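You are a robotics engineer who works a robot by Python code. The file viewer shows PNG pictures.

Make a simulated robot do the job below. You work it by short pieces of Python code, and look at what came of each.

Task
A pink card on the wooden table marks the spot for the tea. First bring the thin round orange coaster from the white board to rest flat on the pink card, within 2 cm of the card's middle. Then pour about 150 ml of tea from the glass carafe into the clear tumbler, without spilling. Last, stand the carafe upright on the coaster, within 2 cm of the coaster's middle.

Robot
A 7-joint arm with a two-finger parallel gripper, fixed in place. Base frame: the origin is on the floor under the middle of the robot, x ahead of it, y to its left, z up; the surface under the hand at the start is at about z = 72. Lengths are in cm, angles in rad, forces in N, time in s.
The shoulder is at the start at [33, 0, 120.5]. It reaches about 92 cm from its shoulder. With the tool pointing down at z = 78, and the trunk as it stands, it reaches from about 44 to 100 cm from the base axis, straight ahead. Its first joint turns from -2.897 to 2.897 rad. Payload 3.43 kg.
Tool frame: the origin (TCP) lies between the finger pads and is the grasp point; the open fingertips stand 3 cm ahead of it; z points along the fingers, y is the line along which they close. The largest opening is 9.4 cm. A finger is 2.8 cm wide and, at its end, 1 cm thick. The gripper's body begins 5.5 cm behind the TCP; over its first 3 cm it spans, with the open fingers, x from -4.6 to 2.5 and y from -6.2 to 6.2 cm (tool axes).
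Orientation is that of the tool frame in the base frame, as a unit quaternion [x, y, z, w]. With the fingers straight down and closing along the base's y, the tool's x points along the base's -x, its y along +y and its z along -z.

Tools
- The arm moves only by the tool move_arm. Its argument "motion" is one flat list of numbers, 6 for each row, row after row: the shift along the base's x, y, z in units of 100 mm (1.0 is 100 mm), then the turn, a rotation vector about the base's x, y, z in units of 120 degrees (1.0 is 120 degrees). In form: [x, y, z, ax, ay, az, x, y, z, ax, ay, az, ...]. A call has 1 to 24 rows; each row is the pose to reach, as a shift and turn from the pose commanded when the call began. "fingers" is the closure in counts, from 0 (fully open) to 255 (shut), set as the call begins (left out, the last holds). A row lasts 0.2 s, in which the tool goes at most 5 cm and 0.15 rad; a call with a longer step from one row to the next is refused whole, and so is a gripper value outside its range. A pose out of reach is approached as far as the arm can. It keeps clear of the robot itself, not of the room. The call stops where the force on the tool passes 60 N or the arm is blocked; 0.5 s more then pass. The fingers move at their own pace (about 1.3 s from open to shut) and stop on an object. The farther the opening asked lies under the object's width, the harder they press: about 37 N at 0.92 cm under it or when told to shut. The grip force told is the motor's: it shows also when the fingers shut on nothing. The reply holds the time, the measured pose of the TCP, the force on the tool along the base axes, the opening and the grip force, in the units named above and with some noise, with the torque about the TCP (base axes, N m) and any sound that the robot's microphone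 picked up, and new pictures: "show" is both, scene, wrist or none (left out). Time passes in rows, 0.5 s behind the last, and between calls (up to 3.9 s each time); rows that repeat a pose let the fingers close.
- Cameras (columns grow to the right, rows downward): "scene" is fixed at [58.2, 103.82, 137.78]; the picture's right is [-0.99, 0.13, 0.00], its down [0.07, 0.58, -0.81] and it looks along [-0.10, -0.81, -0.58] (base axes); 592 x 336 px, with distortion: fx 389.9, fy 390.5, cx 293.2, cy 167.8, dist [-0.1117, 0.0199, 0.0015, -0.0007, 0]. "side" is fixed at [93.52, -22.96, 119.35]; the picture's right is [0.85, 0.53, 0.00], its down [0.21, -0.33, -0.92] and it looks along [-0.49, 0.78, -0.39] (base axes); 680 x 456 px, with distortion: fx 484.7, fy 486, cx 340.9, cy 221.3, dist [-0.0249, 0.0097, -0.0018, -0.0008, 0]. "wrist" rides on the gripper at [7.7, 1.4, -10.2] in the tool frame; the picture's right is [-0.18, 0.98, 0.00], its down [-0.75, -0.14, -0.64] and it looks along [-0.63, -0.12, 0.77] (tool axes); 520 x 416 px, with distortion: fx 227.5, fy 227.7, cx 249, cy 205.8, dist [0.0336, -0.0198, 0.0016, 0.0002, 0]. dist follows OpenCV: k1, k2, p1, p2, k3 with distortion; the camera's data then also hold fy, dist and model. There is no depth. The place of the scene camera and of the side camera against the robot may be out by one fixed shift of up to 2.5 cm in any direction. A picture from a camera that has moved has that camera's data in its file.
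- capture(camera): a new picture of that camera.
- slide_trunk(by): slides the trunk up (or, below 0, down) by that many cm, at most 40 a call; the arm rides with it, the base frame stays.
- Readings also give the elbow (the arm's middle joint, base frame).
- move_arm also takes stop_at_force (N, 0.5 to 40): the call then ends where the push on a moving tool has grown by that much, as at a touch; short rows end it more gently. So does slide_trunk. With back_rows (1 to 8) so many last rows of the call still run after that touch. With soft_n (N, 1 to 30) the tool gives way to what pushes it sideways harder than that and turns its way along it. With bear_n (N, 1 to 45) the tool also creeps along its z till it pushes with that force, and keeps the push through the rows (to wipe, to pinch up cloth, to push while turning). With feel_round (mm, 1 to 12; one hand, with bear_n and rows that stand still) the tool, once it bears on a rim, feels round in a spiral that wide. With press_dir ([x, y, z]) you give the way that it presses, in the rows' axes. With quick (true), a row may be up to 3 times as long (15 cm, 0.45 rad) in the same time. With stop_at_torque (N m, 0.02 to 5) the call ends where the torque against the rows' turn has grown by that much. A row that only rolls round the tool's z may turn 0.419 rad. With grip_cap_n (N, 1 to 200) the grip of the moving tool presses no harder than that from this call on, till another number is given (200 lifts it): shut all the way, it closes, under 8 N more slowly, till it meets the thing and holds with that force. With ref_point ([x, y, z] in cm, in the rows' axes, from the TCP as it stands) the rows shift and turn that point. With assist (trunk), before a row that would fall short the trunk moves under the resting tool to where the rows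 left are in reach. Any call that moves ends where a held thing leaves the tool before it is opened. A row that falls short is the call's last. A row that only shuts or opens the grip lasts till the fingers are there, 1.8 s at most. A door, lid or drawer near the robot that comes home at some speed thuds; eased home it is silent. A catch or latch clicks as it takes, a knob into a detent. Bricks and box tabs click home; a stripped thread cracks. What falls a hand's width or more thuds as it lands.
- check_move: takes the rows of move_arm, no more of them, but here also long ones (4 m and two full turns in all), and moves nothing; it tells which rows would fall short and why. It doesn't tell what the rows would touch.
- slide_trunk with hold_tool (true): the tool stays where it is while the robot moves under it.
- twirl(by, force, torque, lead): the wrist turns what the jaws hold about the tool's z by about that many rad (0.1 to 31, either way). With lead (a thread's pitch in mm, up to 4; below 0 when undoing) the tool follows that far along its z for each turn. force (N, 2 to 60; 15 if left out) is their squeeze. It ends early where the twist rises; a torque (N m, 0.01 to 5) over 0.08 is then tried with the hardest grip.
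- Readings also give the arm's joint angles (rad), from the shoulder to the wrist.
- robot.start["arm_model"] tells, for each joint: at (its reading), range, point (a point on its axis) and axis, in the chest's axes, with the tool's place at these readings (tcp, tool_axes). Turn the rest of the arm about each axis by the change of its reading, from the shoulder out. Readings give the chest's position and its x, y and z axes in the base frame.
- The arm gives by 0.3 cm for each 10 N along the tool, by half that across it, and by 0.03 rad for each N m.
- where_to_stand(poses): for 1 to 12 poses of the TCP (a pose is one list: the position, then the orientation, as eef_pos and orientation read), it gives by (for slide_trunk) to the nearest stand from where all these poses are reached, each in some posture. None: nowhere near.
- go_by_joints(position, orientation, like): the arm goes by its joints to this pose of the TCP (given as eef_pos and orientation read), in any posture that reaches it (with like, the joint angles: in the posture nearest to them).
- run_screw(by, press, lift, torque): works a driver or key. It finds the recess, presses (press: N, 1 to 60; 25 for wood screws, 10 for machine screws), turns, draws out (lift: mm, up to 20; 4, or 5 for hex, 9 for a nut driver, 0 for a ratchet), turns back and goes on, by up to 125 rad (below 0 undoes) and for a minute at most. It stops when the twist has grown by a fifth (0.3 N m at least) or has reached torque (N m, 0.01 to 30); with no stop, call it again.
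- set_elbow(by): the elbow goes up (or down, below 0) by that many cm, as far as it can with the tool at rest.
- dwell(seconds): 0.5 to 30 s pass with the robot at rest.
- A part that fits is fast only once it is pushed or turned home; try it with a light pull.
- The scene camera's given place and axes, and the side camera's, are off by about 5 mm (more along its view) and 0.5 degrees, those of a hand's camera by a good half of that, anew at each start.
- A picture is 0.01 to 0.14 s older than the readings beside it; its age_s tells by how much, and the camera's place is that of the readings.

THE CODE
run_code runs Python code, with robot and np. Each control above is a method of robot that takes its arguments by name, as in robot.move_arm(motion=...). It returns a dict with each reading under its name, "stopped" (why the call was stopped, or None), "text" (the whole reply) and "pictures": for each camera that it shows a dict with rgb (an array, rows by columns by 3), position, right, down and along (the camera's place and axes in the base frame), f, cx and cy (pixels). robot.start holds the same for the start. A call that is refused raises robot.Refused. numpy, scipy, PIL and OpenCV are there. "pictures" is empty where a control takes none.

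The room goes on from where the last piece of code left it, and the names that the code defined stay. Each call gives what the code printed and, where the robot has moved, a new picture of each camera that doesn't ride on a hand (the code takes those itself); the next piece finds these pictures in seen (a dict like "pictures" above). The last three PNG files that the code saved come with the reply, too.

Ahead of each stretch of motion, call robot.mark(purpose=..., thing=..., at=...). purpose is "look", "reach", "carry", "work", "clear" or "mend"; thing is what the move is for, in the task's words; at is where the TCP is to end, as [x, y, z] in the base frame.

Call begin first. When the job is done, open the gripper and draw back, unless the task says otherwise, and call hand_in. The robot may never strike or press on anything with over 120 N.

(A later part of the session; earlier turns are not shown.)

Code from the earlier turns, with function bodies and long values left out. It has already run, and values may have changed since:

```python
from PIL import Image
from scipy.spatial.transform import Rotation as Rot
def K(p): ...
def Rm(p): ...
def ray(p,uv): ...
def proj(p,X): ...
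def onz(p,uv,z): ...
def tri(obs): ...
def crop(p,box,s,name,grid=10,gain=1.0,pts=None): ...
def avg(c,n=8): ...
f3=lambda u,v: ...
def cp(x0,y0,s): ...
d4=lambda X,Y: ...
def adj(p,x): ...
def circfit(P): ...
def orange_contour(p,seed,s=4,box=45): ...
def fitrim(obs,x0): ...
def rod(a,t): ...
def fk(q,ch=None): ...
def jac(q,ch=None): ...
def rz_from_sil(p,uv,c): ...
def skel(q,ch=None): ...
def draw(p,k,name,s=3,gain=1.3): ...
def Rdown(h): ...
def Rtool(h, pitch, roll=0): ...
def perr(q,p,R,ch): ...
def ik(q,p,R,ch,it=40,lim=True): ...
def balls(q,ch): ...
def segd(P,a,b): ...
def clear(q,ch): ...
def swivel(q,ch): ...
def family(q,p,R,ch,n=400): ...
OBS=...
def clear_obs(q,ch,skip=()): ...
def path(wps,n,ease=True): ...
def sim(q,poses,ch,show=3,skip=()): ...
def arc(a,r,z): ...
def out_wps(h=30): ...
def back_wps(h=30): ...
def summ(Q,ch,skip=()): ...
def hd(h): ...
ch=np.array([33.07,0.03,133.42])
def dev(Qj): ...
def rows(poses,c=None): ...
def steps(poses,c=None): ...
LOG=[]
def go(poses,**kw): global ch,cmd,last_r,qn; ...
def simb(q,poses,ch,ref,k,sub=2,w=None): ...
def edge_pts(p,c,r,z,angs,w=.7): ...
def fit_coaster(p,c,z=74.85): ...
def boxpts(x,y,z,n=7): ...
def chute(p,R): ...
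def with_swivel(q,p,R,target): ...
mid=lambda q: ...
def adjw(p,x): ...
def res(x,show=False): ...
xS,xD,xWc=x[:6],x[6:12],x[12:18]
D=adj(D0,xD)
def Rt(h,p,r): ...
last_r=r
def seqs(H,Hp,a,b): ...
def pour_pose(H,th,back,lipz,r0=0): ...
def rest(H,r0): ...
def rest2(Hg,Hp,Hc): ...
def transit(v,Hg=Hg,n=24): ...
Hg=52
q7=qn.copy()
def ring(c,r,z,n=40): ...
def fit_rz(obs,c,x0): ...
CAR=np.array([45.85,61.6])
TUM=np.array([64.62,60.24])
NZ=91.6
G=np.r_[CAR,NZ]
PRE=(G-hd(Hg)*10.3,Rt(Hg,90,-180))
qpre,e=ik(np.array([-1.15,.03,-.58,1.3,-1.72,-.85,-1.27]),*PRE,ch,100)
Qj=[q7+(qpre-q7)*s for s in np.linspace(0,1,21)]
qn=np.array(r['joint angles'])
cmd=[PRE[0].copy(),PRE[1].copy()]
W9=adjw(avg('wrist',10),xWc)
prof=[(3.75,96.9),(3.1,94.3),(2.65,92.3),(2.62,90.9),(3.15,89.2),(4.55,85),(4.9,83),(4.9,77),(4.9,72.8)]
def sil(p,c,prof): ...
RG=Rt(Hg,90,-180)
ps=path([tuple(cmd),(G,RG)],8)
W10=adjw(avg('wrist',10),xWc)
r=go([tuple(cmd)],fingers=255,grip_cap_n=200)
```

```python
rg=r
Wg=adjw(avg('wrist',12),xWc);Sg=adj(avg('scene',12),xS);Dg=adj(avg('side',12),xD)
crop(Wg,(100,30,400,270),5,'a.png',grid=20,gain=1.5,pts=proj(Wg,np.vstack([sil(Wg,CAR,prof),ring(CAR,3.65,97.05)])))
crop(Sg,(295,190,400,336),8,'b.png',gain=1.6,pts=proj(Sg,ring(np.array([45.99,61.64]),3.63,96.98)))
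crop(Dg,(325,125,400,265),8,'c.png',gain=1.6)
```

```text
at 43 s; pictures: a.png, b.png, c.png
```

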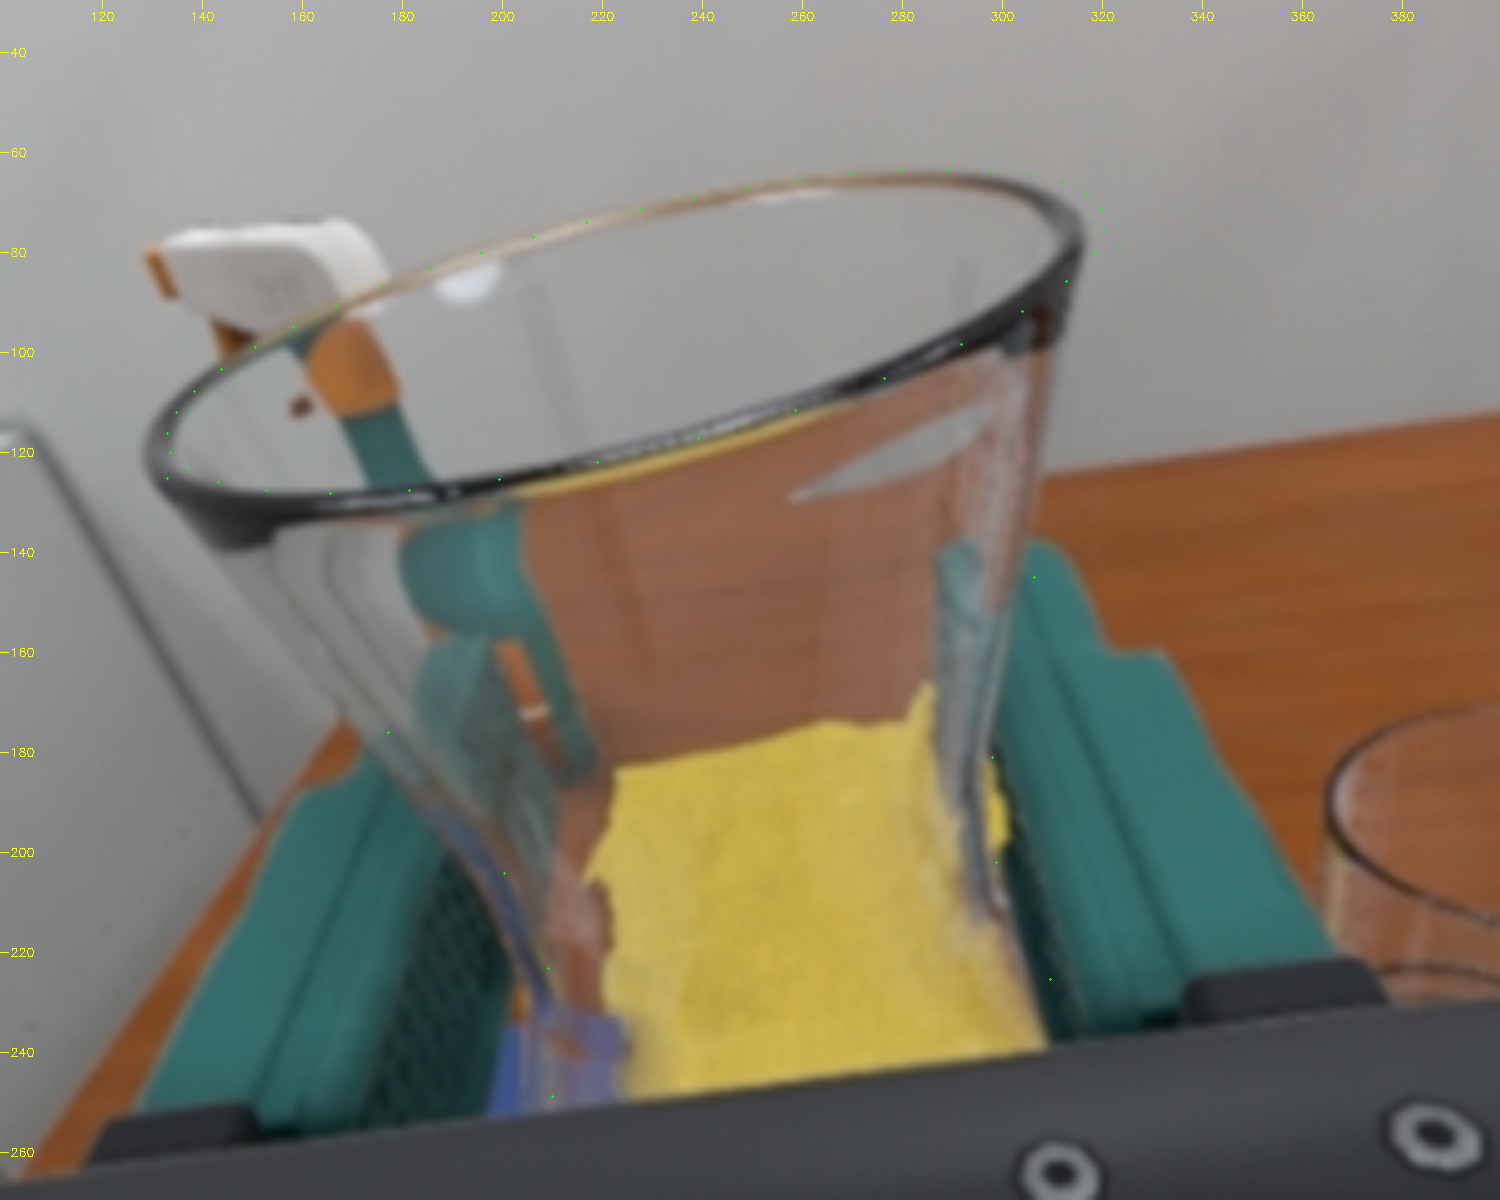

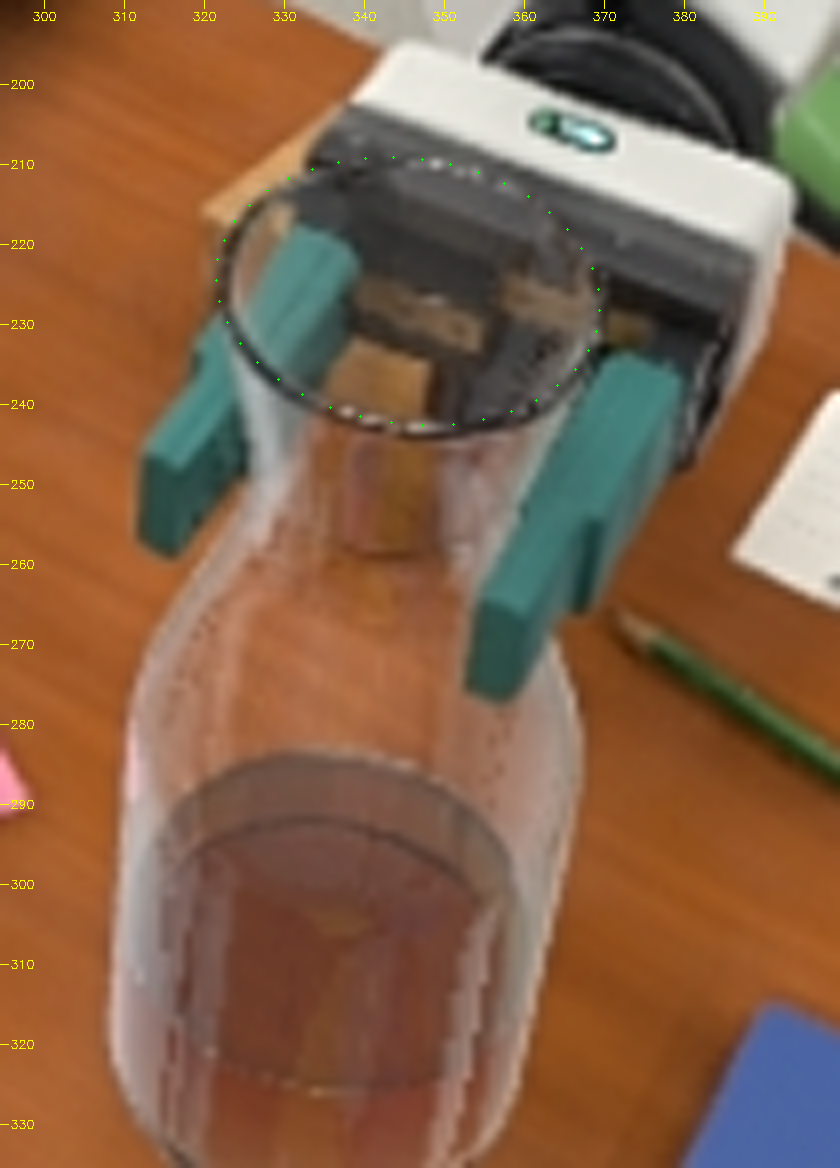

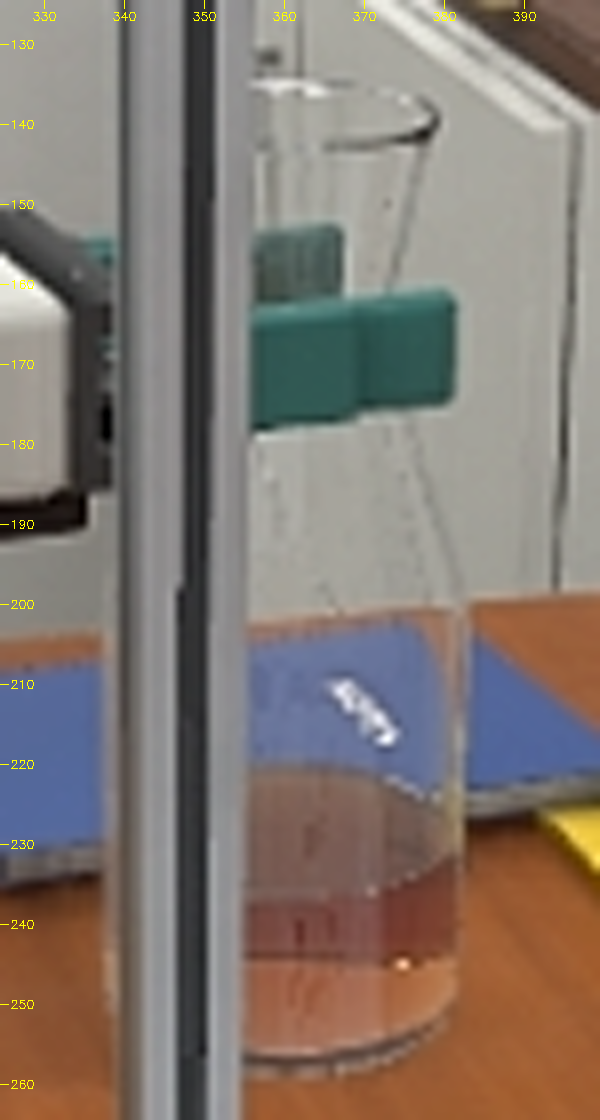

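```python
robot.mark(purpose='carry',thing='glass carafe',at=[58.6,65.0,86.5])
UP=(G+[.3,.5,2.6],RG)
r=go(path([tuple(cmd),UP],5)+[UP]*5)
Wl=adjw(avg('wrist',10),xWc);rl=r
Sl=adj(avg('scene',10),xS);Dl=adj(avg('side',10),xD)
crop(Wl,(100,30,400,270),4,'a.png',grid=20,gain=1.5)
crop(Dl,(325,110,400,265),7,'c.png',gain=1.6)
```

```text
time_s: 44.6 | eef_pos: [46.13, 62.1, 94.07] | orientation: [0.636, 0.31, 0.635, -0.309] | contact_force: [0.6, 0.7, -8.1] | mean force: [-0.05, -0.04, -7.87] | wrist_torque: [0.0, 0.03, 0.0] | opening: 6.02 | finger_force: 36.0 | joint angles: [-1.134, 0.295, -0.572, 1.098, -1.642, -0.768, -1.253] | elbow: [37.07, 13.11, 98.85] | joints allow a turn about the tool's z of: [4.189, -1.745] |  chest [33.02, 0.05, 133.48]
['mean force: [-0.05, -0.04, -7.87]', "joints allow a turn about the tool's z of: [4.189, -1.745]"]
err [-0.02  0.   -0.13] [-0.11  0.04 -0.07] swivel -167 18.1 fore 31.2 27.1
at 45 s; pictures: scene, side, a.png, c.png
```

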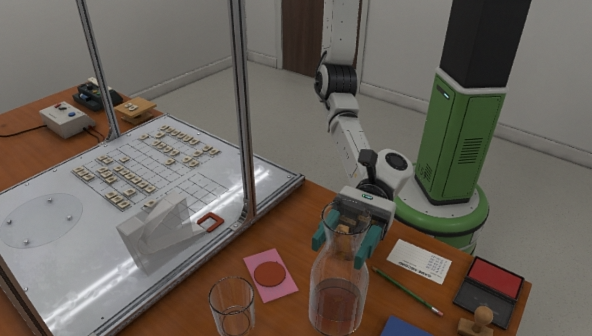

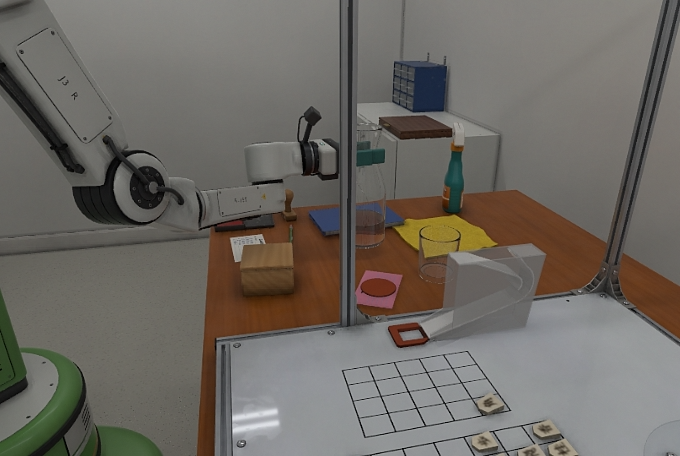

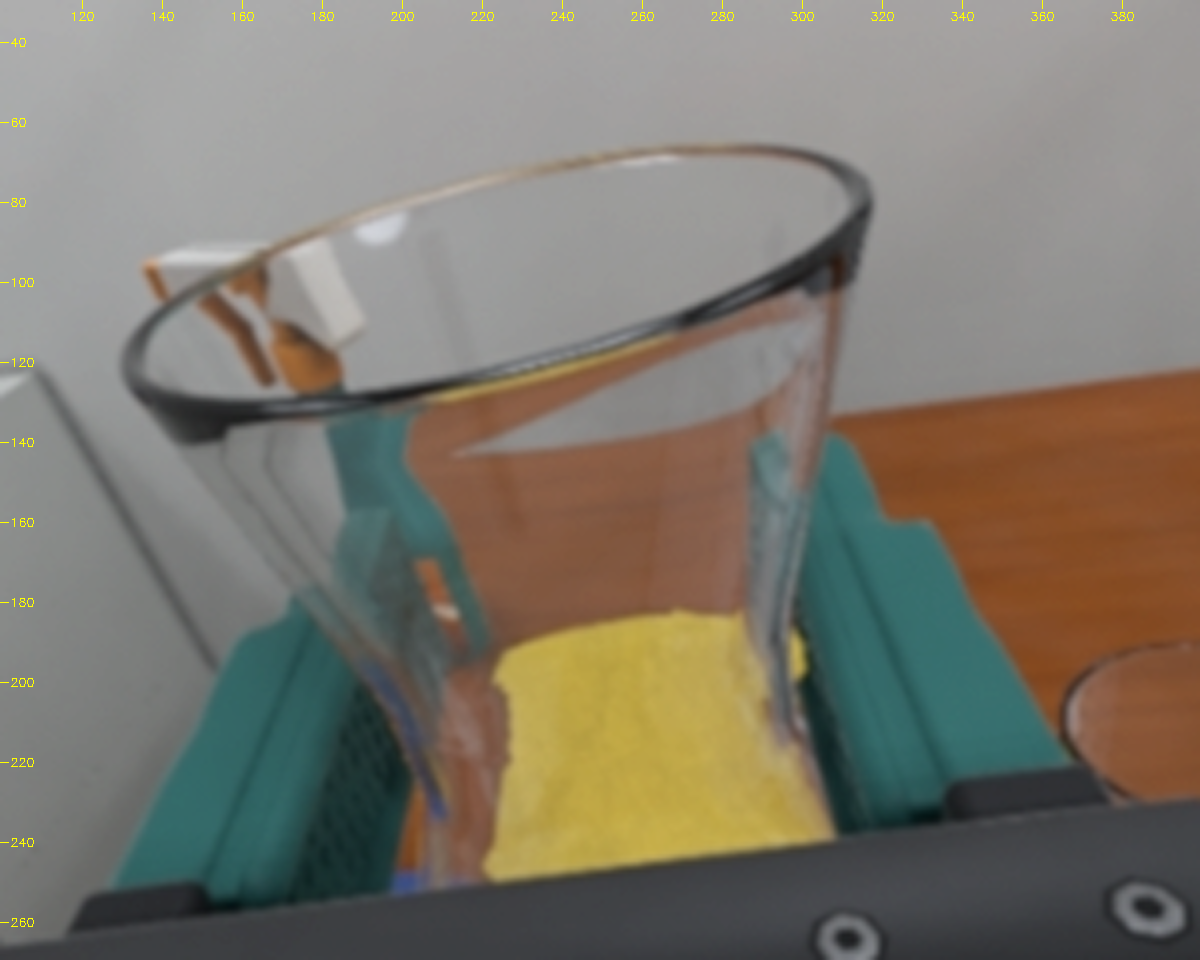

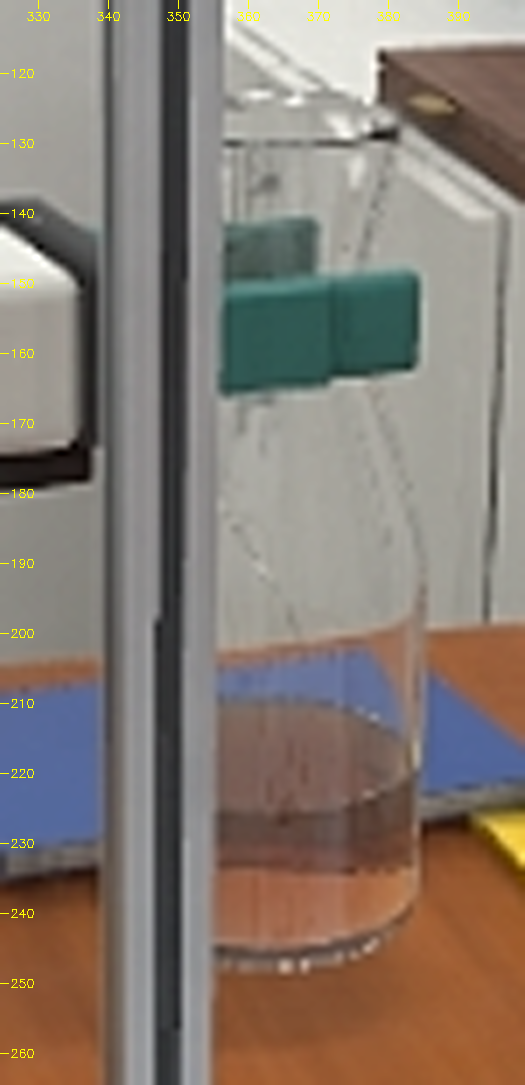

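```python
hs=np.array([.65,11,12.9,15.2,17.2,18.8,20.3,22.2,24.9]);rs=np.array([4.65,4.65,4.3,3.5,2.8,2.4,2.35,2.75,3.5])
hh=np.linspace(.65,24.9,500);rr=np.interp(hh,hs,rs)
def vol(th,lev):
    t=np.radians(th);d=np.clip((hh*np.cos(t)-lev)/np.sin(t)/rr,-1,1)
    A=rr**2*(np.arccos(d)-d*np.sqrt(1-d*d));return np.trapezoid(A,hh),np.trapezoid(A*hh,hh)/max(np.trapezoid(A,hh),1e-6)
for th in range(72,98,2):
    t=np.radians(th);low=hh*np.cos(t)-rr*np.sin(t)
    print(th,'lip rule',np.round(vol(th,low[-1]),1),'neck rule',np.round(vol(th,low[hh>17].max()),1))
Hp=52;LIPZ=5.45;LIPR=3.7
def pp_(th,back,lipz):return pour_pose(Hp,th,back,lipz,-180)
OUT=[(4.9,-19.5),(4.9,-14),(4.9,-8.5),(3.1,-2.4),(2.7,0),(3.1,2.7),(3.78,5.45)]
CP=np.array([[z_,r_*np.cos(a),r_*np.sin(a)] for r_,z_ in zip(np.interp(np.linspace(-19.5,5.45,30),[o[1] for o in OUT],[o[0] for o in OUT]),np.linspace(-19.5,5.45,30)) for a in np.linspace(0,6.283,24)])
HG=np.vstack([boxpts((-2.9,2.9),(-6.8,6.8),(-12,-5.5)),boxpts((-1.6,1.6),(-4.9,-3),(-5.5,3),5),boxpts((-1.6,1.6),(3,4.9),(-5.5,3),5),boxpts((5.7,10.2),(-.8,3.6),(-14,-8.8),4)])
def gaps(p,R):
    o=[]
    for B in(CP,HG):
        X=p+B@R.T;o.append(np.hypot(np.maximum(np.linalg.norm(X[:,:2]-TUM,axis=1)-4.05,0),np.maximum(X[:,2]-81.15,0)).min())
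    return np.round(o+[(p+CP@R.T)[:,2].min()],1)
key=[tuple(cmd),pp_(20,10.5,98.2),pp_(42,5.5,93.2),pp_(60,2.6,87.8),pp_(72,1.5,84.2)]
ps=path(key,24);print(steps(ps));Q=sim(qn,ps,ch,3,('carafe','cartop','tumbler'))
print([gaps(*p).tolist() for p in ps[::2]],gaps(*ps[-1]))
for th,lz in((76,83.5),(80,83),(85,82.8),(90,82.7),(95,82.6)):print(th,gaps(*pp_(th,1.4,lz)))
print(robot.check_move(motion=rows(ps))['text'])
```

```text
72 lip rule [749.1   7.2] neck rule [749.1   7.2]
74 lip rule [669.1   7.1] neck rule [669.1   7.1]
76 lip rule [584.9   7. ] neck rule [596.2   7. ]
78 lip rule [499.6   6.9] neck rule [525.6   7. ]
80 lip rule [414.9   6.8] neck rule [464.7   7. ]
82 lip rule [332.6   6.7] neck rule [405.    7.1]
84 lip rule [254.1   6.7] neck rule [346.6   7.3]
86 lip rule [181.1   6.7] neck rule [290.2   7.5]
88 lip rule [115.4   6.7] neck rule [236.    7.7]
90 lip rule [59.5  6.9] neck rule [184.9   8.2]
92 lip rule [17.5  7.7] neck rule [137.9   8.9]
94 lip rule [ 0.5 10.7] neck rule [101.8  10.1]
96 lip rule [0. 0.] neck rule [71.  12.2]
(np.float64(1.88), 0.063)
  [47.7 64.9 94.3] [-1.15  0.39 -0.57  0.97 -1.64 -0.76 -1.11] -164 16.4 fore 28.1 27.1 5.0 box wrist 
  [50.6 69.1 94.3] [-1.17  0.55 -0.59  0.73 -1.67 -0.75 -0.8 ] -157 13.6 fore 22.9 27.1 6.5 box wrist 
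  [52.8 69.9 94.2] [-1.15  0.6  -0.61  0.65 -1.7  -0.72 -0.55] -154 12.0 fore 21.1 27.1 7.2 box wrist 
  [54.3 68.5 92.8] [-1.1   0.58 -0.64  0.65 -1.74 -0.71 -0.31] -153 10.6 fore 21.4 27.1 5.9 box wrist 
  [55.7 67.2 91.1] [-1.05  0.57 -0.68  0.63 -1.79 -0.7  -0.04] -151 9.4 fore 21.5 27.1 4.6 box wrist 
  [57.  66.2 89. ] [-1.02  0.58 -0.73  0.55 -1.85 -0.72  0.26] -146 8.0 fore 20.9 27.1 3.5 box wrist 
  [58.  65.4 87. ] [-1.02  0.61 -0.77  0.44 -1.89 -0.75  0.57] -140 7.0 fore 19.9 27.1 3.0 box wrist 
  [58.5 65.1 86. ] [-1.03  0.63 -0.78  0.37 -1.92 -0.77  0.73] -136 6.6 fore 19.3 27.1 2.9 box wrist 
[[9.5, 14.3, 74.7], [9.5, 13.7, 74.5], [10.0, 13.1, 74.3], [10.6, 11.7, 74.3], [10.7, 10.6, 74.4], [10.3, 9.3, 74.2], [9.7, 7.9, 73.9], [8.9, 6.7, 73.9], [7.7, 5.2, 74.0], [5.9, 3.6, 74.3], [4.1, 2.2, 74.8], [3.0, 1.2, 75.3]] [ 2.8  1.1 75.3]
76 [ 2.3  0.9 76.3]
80 [ 1.8  1.  77.5]
85 [ 1.6  1.2 79.4]
90 [ 1.5  1.3 81.5]
95 [ 1.4  1.5 82.5]
every row is in reach
at 45 s; pictures: scene, side
```

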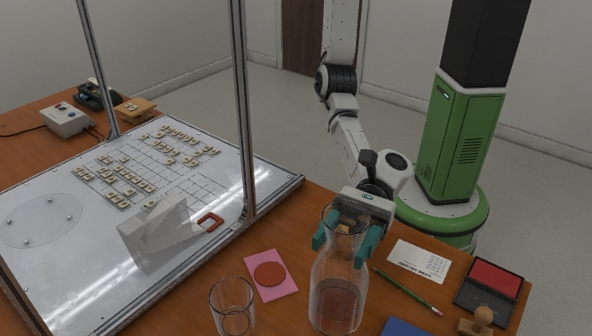

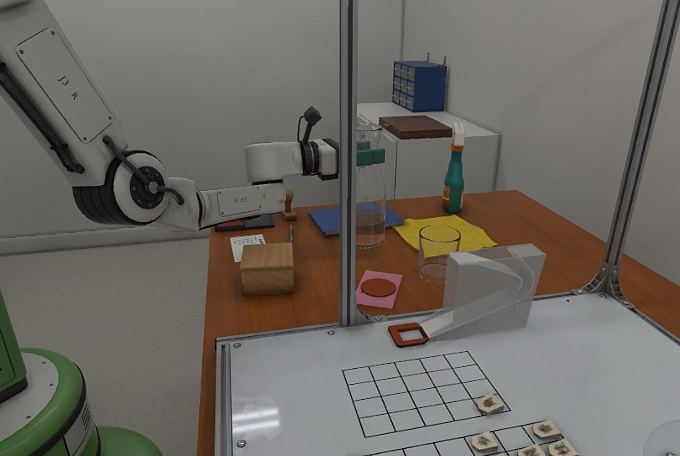

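```python
E=pp_(72,1.5,86.2)
key=[tuple(cmd),(np.array([49.6,63.0,96.9]),Rt(Hp,90,-180+16)),(np.array([53.5,64.0,95.6]),Rt(Hp,90,-180+37)),(np.array([56.5,64.7,91.9]),Rt(Hp,90,-180+57)),E]
ps=path(key,24);print(steps(ps),E[0]);Q=sim(qn,ps,ch,0);print(*summ(Q,ch,('carafe','cartop','tumbler')))
print([gaps(*p).tolist() for p in ps[::2]],gaps(*ps[-1]))
t=robot.check_move(motion=rows(ps))['text'];assert 'every row' in t
robot.mark(purpose='work',thing='pour tea from the glass carafe into the clear tumbler',at=[float(v) for v in pp_(88,1.4,82.8)[0]])
r=go(ps)
Wp=adjw(avg('wrist',10),xWc);Sp=adj(avg('scene',10),xS);Dp=adj(avg('side',10),xD);rp=r
def toolpts(r,P):return np.array(r['eef_pos'])+P@Rot.from_quat(r['orientation']).as_matrix().T
a_=np.linspace(0,2*np.pi,40,endpoint=False);RIM=np.c_[np.full(40,5.45),3.65*np.cos(a_),3.65*np.sin(a_)];BASE=np.c_[np.full(40,-19.4),4.8*np.cos(a_),4.8*np.sin(a_)]
crop(Wp,(100,0,520,270),4,'a.png',grid=20,gain=1.5,pts=proj(Wp,np.vstack([toolpts(r,RIM),ring(TUM,3.9,81.05)])))
crop(Sp,(190,220,400,336),7,'b.png',gain=1.5,pts=proj(Sp,np.vstack([toolpts(r,RIM),toolpts(r,BASE)])))
crop(Dp,(330,150,480,295),8,'c.png',gain=1.5,pts=proj(Dp,np.vstack([toolpts(r,RIM),toolpts(r,BASE)])))
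```

```text
(np.float64(0.99), 0.061) [58.45 65.06 88.03]
(np.float64(6.7), 'fore') 21.1 (np.float64(3.5), 'box', 'wrist') lim [1.73 1.45 1.85 0.52 0.94 1.24 1.76] dq 0.12
[[9.6, 14.4, 74.9], [9.6, 14.6, 75.6], [9.8, 14.6, 76.5], [10.0, 13.9, 76.8], [10.1, 12.8, 76.9], [10.0, 11.7, 76.9], [9.9, 10.6, 77.2], [9.7, 9.2, 77.2], [9.1, 7.7, 77.1], [8.1, 6.1, 77.2], [6.4, 4.1, 77.3], [5.0, 2.8, 77.3]] [ 4.7  2.6 77.3]
time_s: 50.7 | eef_pos: [58.4, 65.11, 87.97] | orientation: [0.699, -0.116, 0.338, -0.619] | contact_force: [0.6, -0.3, -8.2] | wrist_torque: [-0.58, -0.69, 0.03] | opening: 6.02 | finger_force: 36.1 | joint angles: [-0.977, 0.574, -0.735, 0.541, -1.906, -0.703, 0.574] | elbow: [43.41, 20.08, 104.04] | joints allow a turn about the tool's z of: [2.443, -3.665] |  chest [33.03, 0.05, 133.48]
["joints allow a turn about the tool's z of: [2.443, -3.665]"]
err [-0.05  0.05 -0.06] [-0.96 -0.79 -0.06] swivel -145 6.7 fore 20.9 27.1
at 51 s; pictures: scene, side, a.png, b.png, c.png
```

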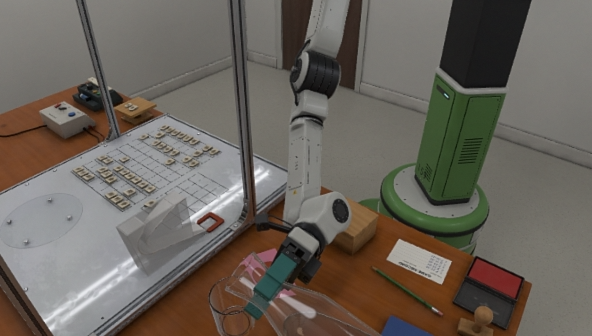

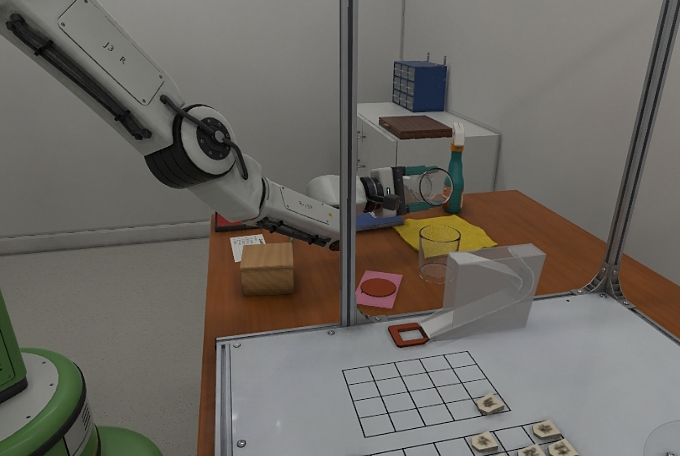

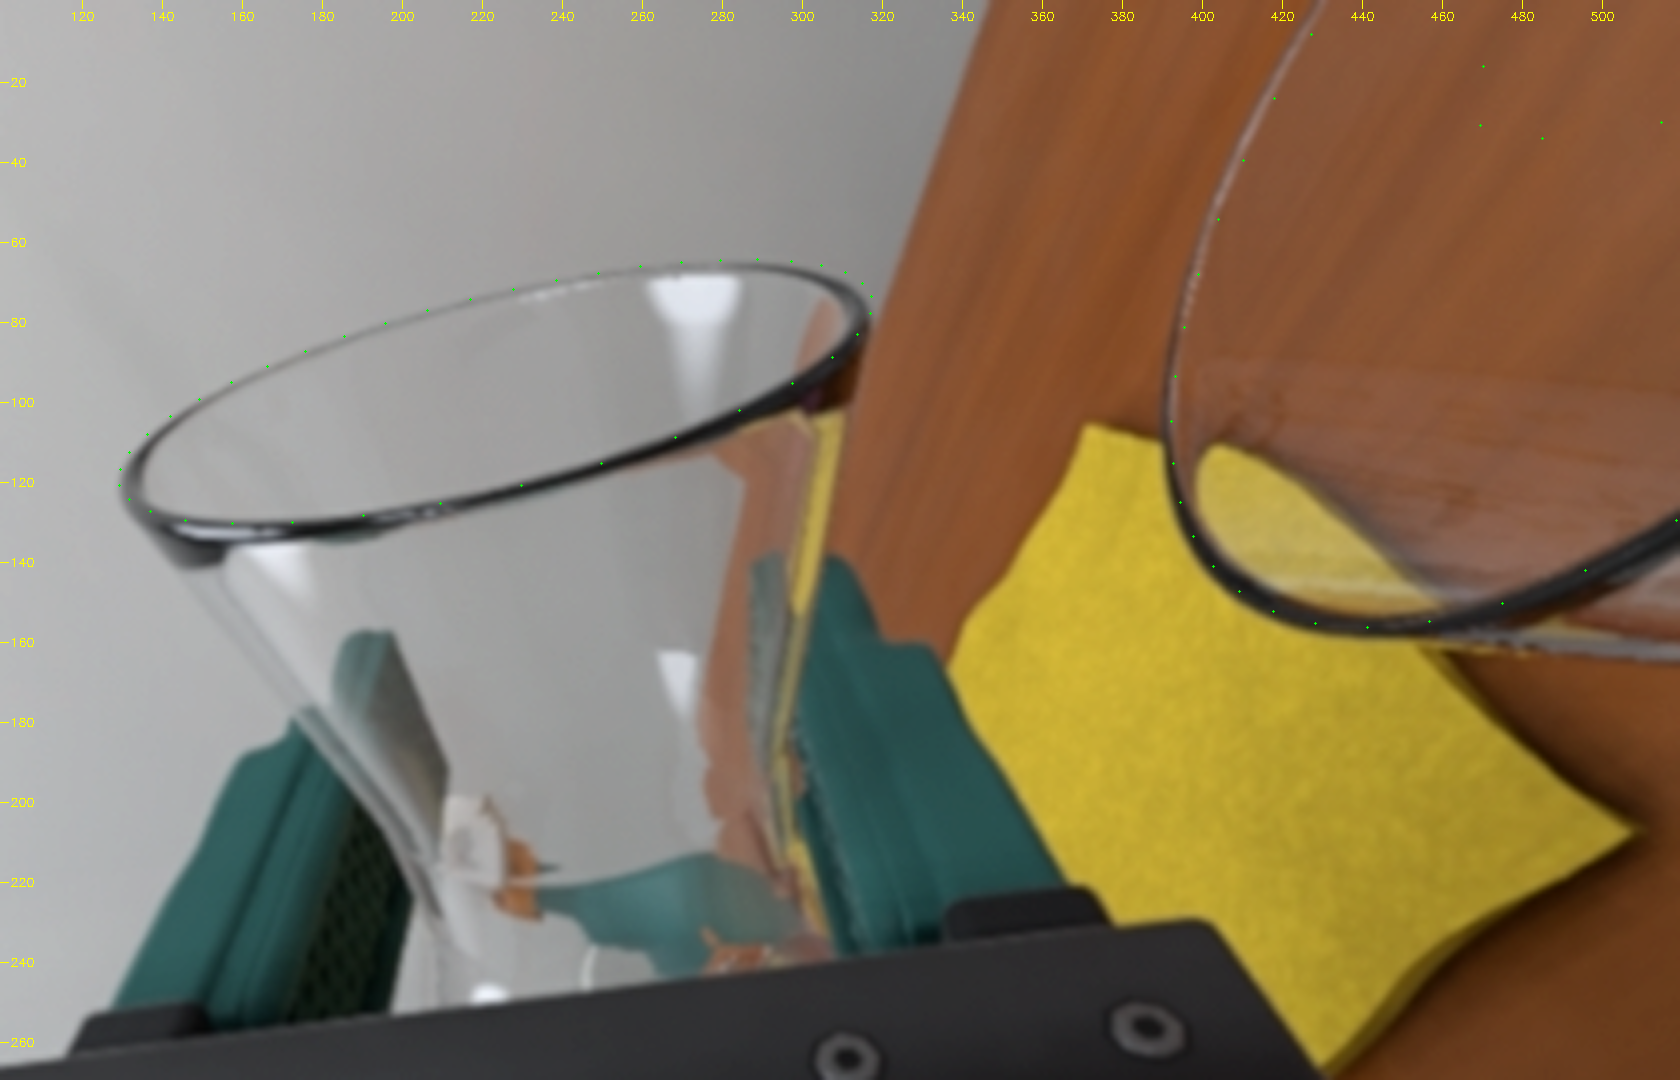

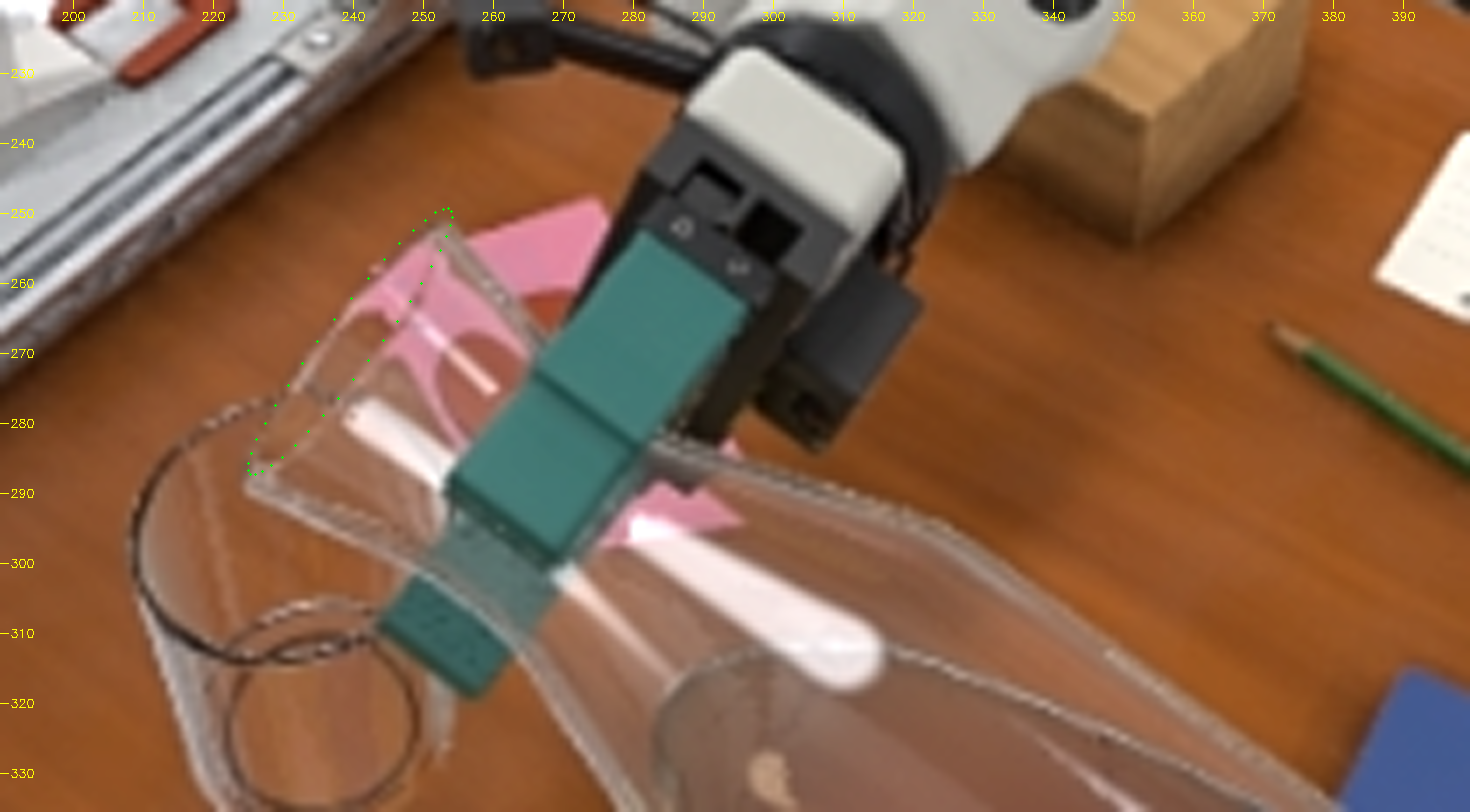

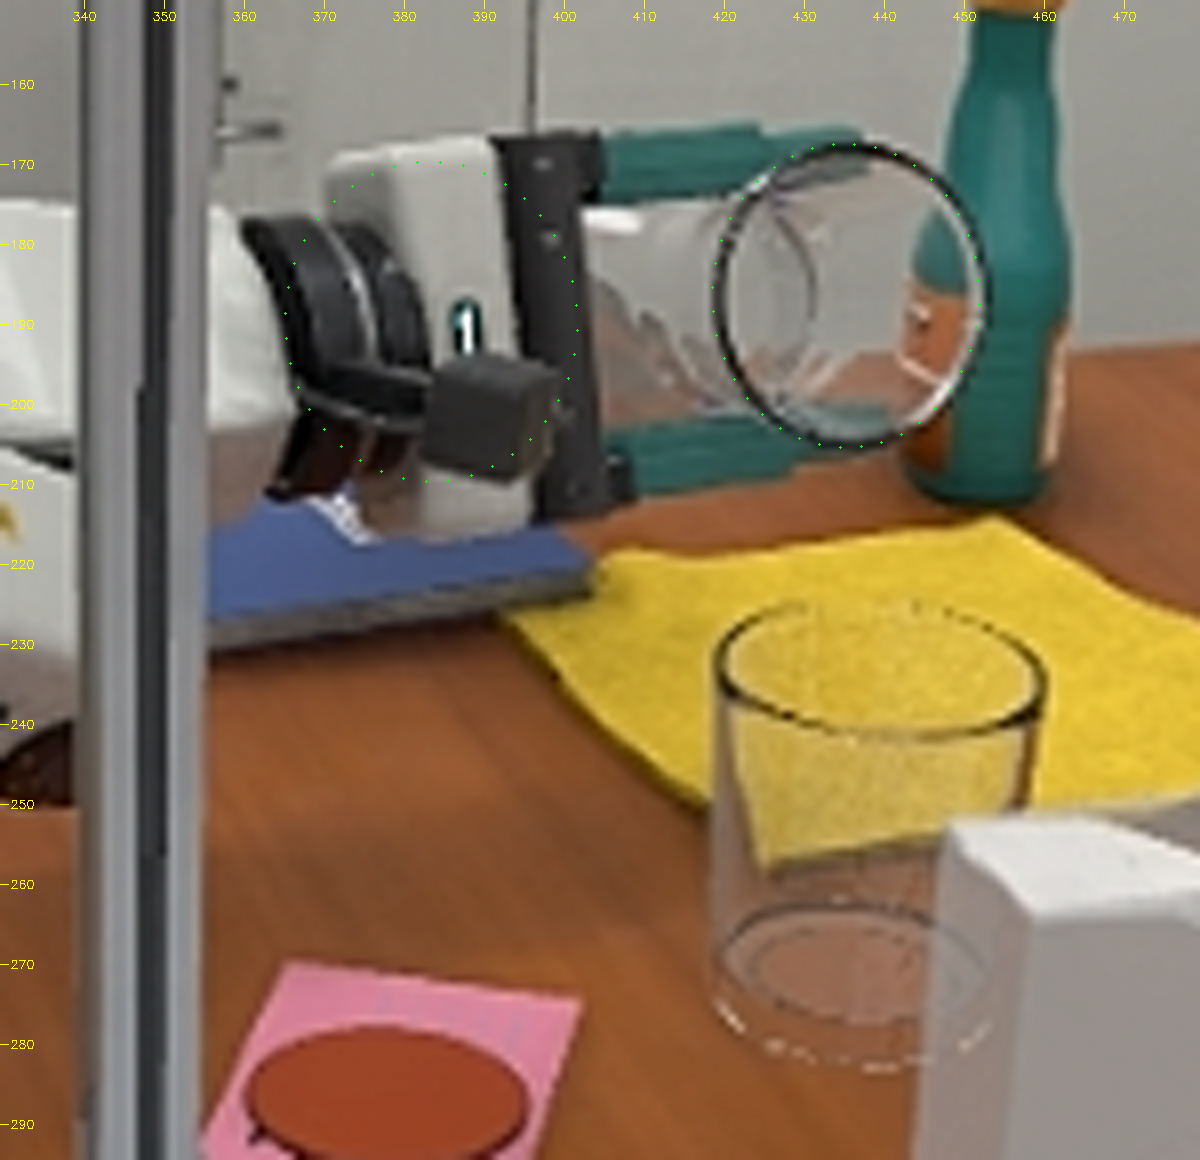

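```python
def PZ(th):return pp_(th,1.5,np.interp(th,[72,76,80,85,90,96],[86.2,84.4,83.35,83.05,82.9,82.8]))
def tilt_rows(a,b,n,ease_out=False):
    u=np.arange(1,n+1)/n
    if ease_out:u=1-(1-u)**1.6
    return [PZ(a+(b-a)*s) for s in u]
def actual(r):
    R=Rot.from_quat(r['orientation']).as_matrix();return np.degrees(np.arccos(R[2,0]))
def mv(ps,**kw):
    global cmd,last_r,qn
    r=robot.move_arm(motion=rows(ps),**kw);assert not r['stopped'],r['text'];assert 'short' not in r['text'],r['text']
    cmd=[ps[-1][0].copy(),ps[-1][1].copy()];last_r=r;qn=np.array(r['joint angles']);LOG.append(r);return r
def feat(rgb):
    a=rgb[265:277,425:444].astype(float).mean((0,1));ref=rgb[285:300,410:435].astype(float).mean((0,1));return a/ref
f0=feat(Dp['rgb']);TH=72;HIST=[]
def step(to,n,**k):
    global TH
    r=mv(tilt_rows(TH,to,n,**k),show='both');TH=to
    d=robot.capture(camera='side')['pictures']['side'];f=feat(d['rgb'])/f0
    HIST.append((r['time_s'],to,actual(r),r,d));print(r['time_s'],to,round(actual(r),2),f,r['contact_force'],r['wrist_torque'],r['opening'],[l for l in r['text'].split('\n') if 'sound' in l or 'hear' in l]);return np.abs(f-1).max()
c=step(82.5,10,ease_out=True)
while c<.07 and TH<88: c=step(TH+1.4,4)
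Wp2=adjw(robot.capture(camera='wrist')['pictures']['wrist'],xWc);Sp2=adj(avg('scene',3),xS);Dp2=adj(avg('side',3),xD)
crop(Wp2,(100,0,520,270),3,'a.png',grid=20,gain=1.5)
crop(Sp2,(190,240,340,336),7,'b.png',gain=1.5)
crop(Dp2,(390,180,480,295),9,'c.png',gain=1.5)
```

```text
53.1 82.5 82.33 [1.   1.   1.01] [0.3, 0.2, -9.1] [-0.56, -0.68, -0.02] 6.02 []
54.4 83.9 83.69 [1.   1.01 1.01] [-0.6, -0.8, -8.3] [-0.54, -0.73, 0.03] 6.02 []
55.8 85.30000000000001 85.31 [1.   1.   1.01] [0.2, -0.7, -7.8] [-0.56, -0.72, -0.01] 6.02 []
57.1 86.70000000000002 86.75 [0.99 1.   1.01] [-1.4, -0.3, -8.3] [-0.56, -0.7, -0.02] 6.02 []
58.3 88.10000000000002 87.82 [0.97 1.   1.02] [0.4, 0.2, -7.4] [-0.54, -0.69, -0.01] 6.02 []
at 59 s; pictures: scene, side, a.png, b.png, c.png
```

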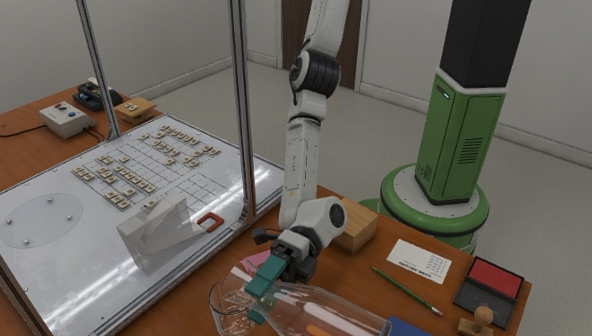

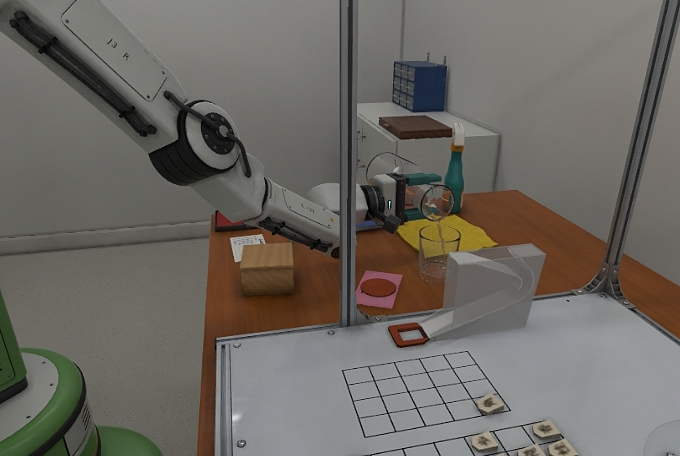

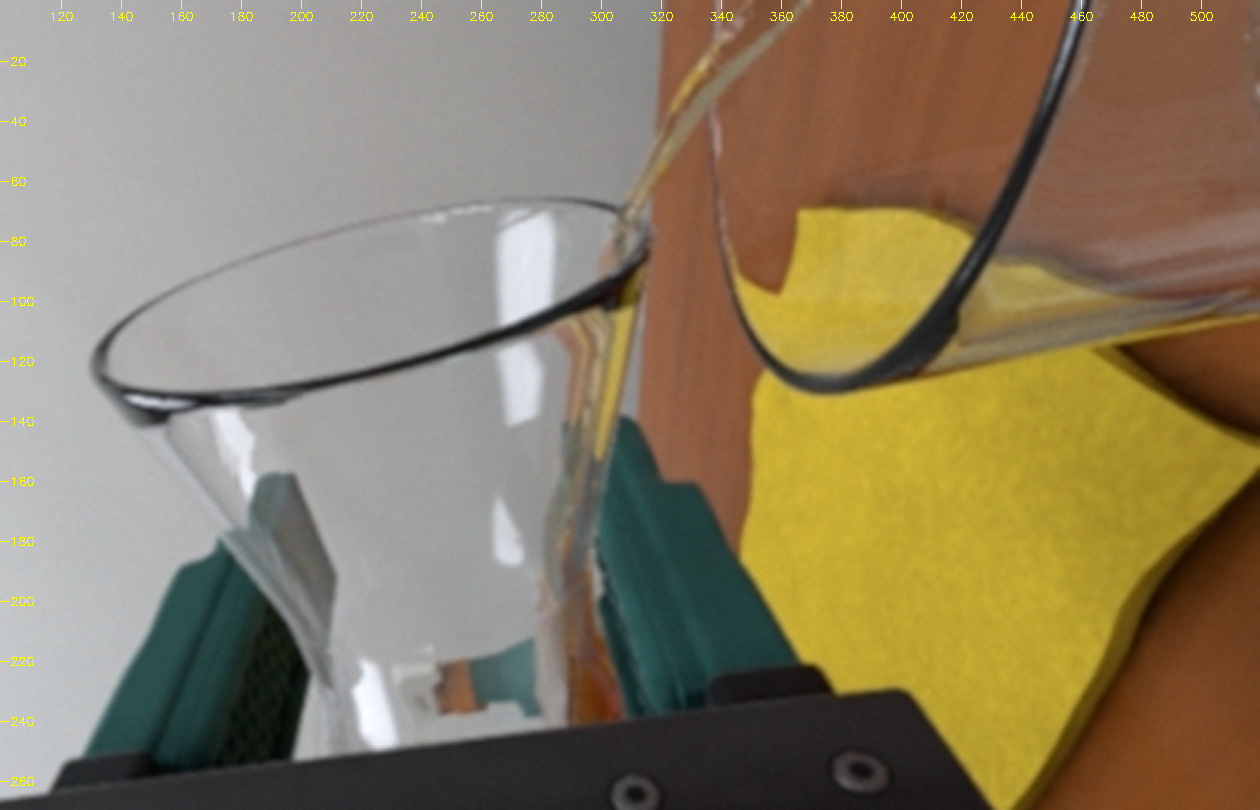

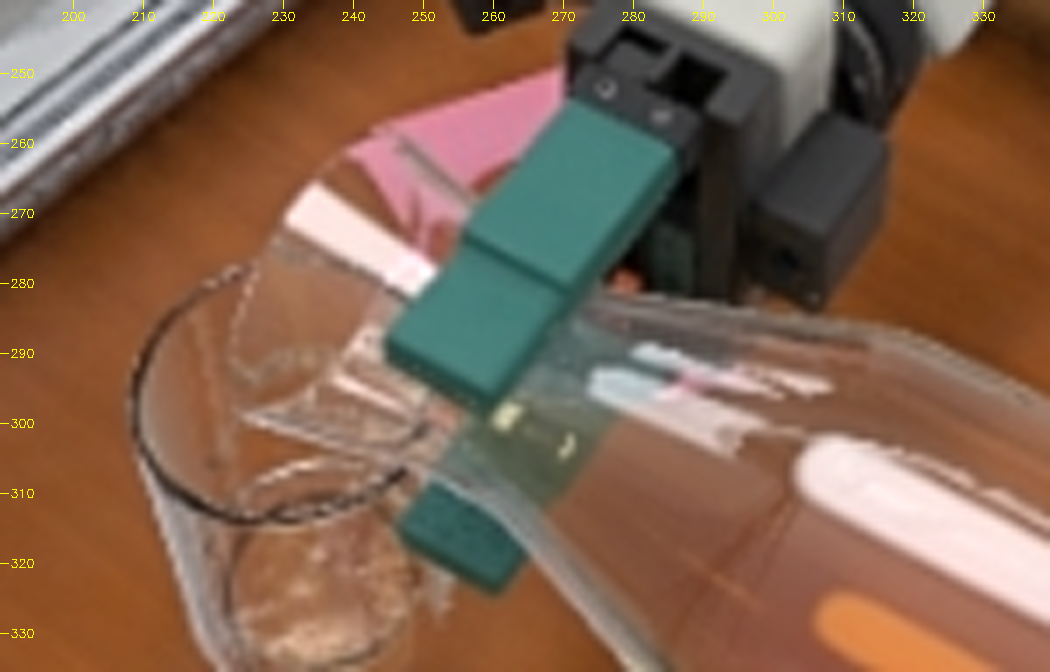

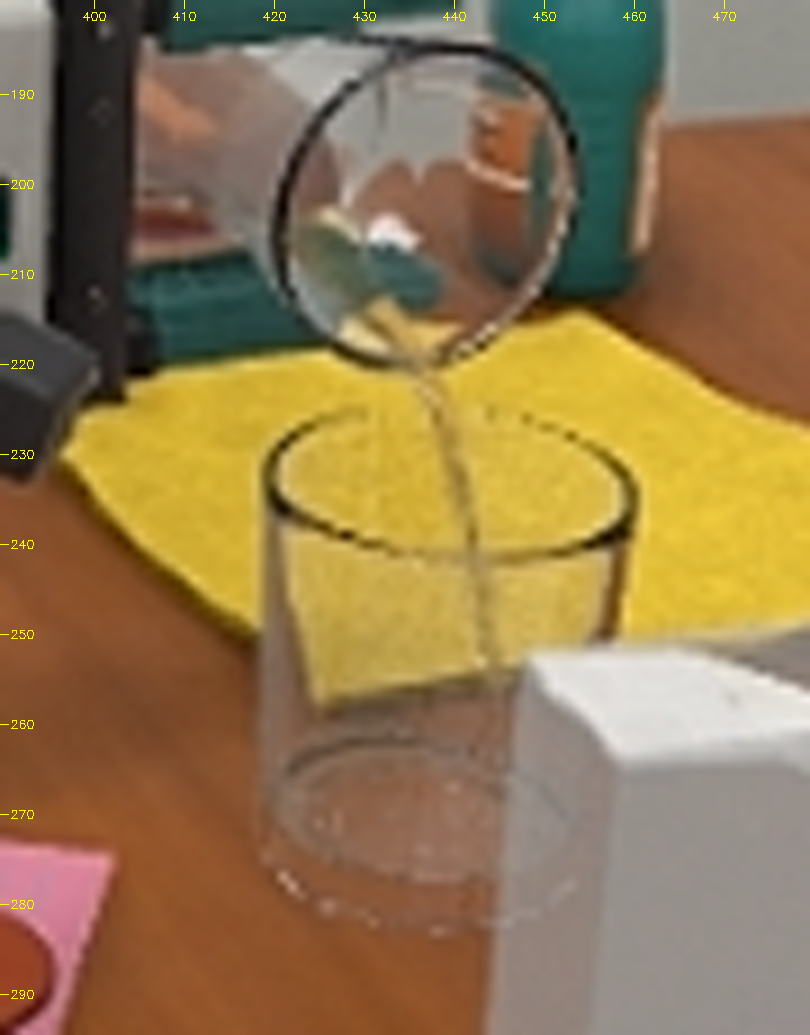

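```python
d0=robot.capture(camera='side')['pictures']['side']
c=step(90.3,8)
Dp3=adj(avg('side',2),xD);Sp3=adj(avg('scene',2),xS)
def lev_marks(p,zs):
    d=TUM-p['position'][:2];d/=np.linalg.norm(d);o=[]
    for z in zs:
        r_=np.interp(z,[73.05,81.1],[3.42,3.78]);o+=[np.r_[TUM+d*r_,z],np.r_[TUM-d*r_,z]]
    return proj(p,np.array(o))
print(lev_marks(D,[73.05,74,75,76,77]).reshape(-1,4))
ims=[h[4]['rgb'] for h in HIST[2:5]]+[d0['rgb'],Dp3['rgb']]
T=[]
for im in ims:crop(im,(412,205,466,290),6,'t.png',gain=1.5);T.append(np.array(Image.open('t.png')))
os.remove('t.png') if 'os' in globals() else None
Image.fromarray(np.hstack(T)).save('a.png')
crop(Dp3,(410,205,470,290),12,'c.png',gain=1.5)
crop(Sp3,(195,265,275,336),10,'b.png',gain=1.5)
```

```text
64.5 90.3 90.03 [0.93 0.84 0.78] [0.8, -0.1, -7.0] [-0.51, -0.66, 0.01] 6.02 []
[[436.65 262.07 435.28 277.85]
 [437.02 257.88 435.64 273.65]
 [437.41 253.44 436.03 269.19]
 [437.79 248.97 436.43 264.69]
 [438.18 244.47 436.82 260.15]]
at 65 s; pictures: scene, side, a.png, c.png, b.png
```

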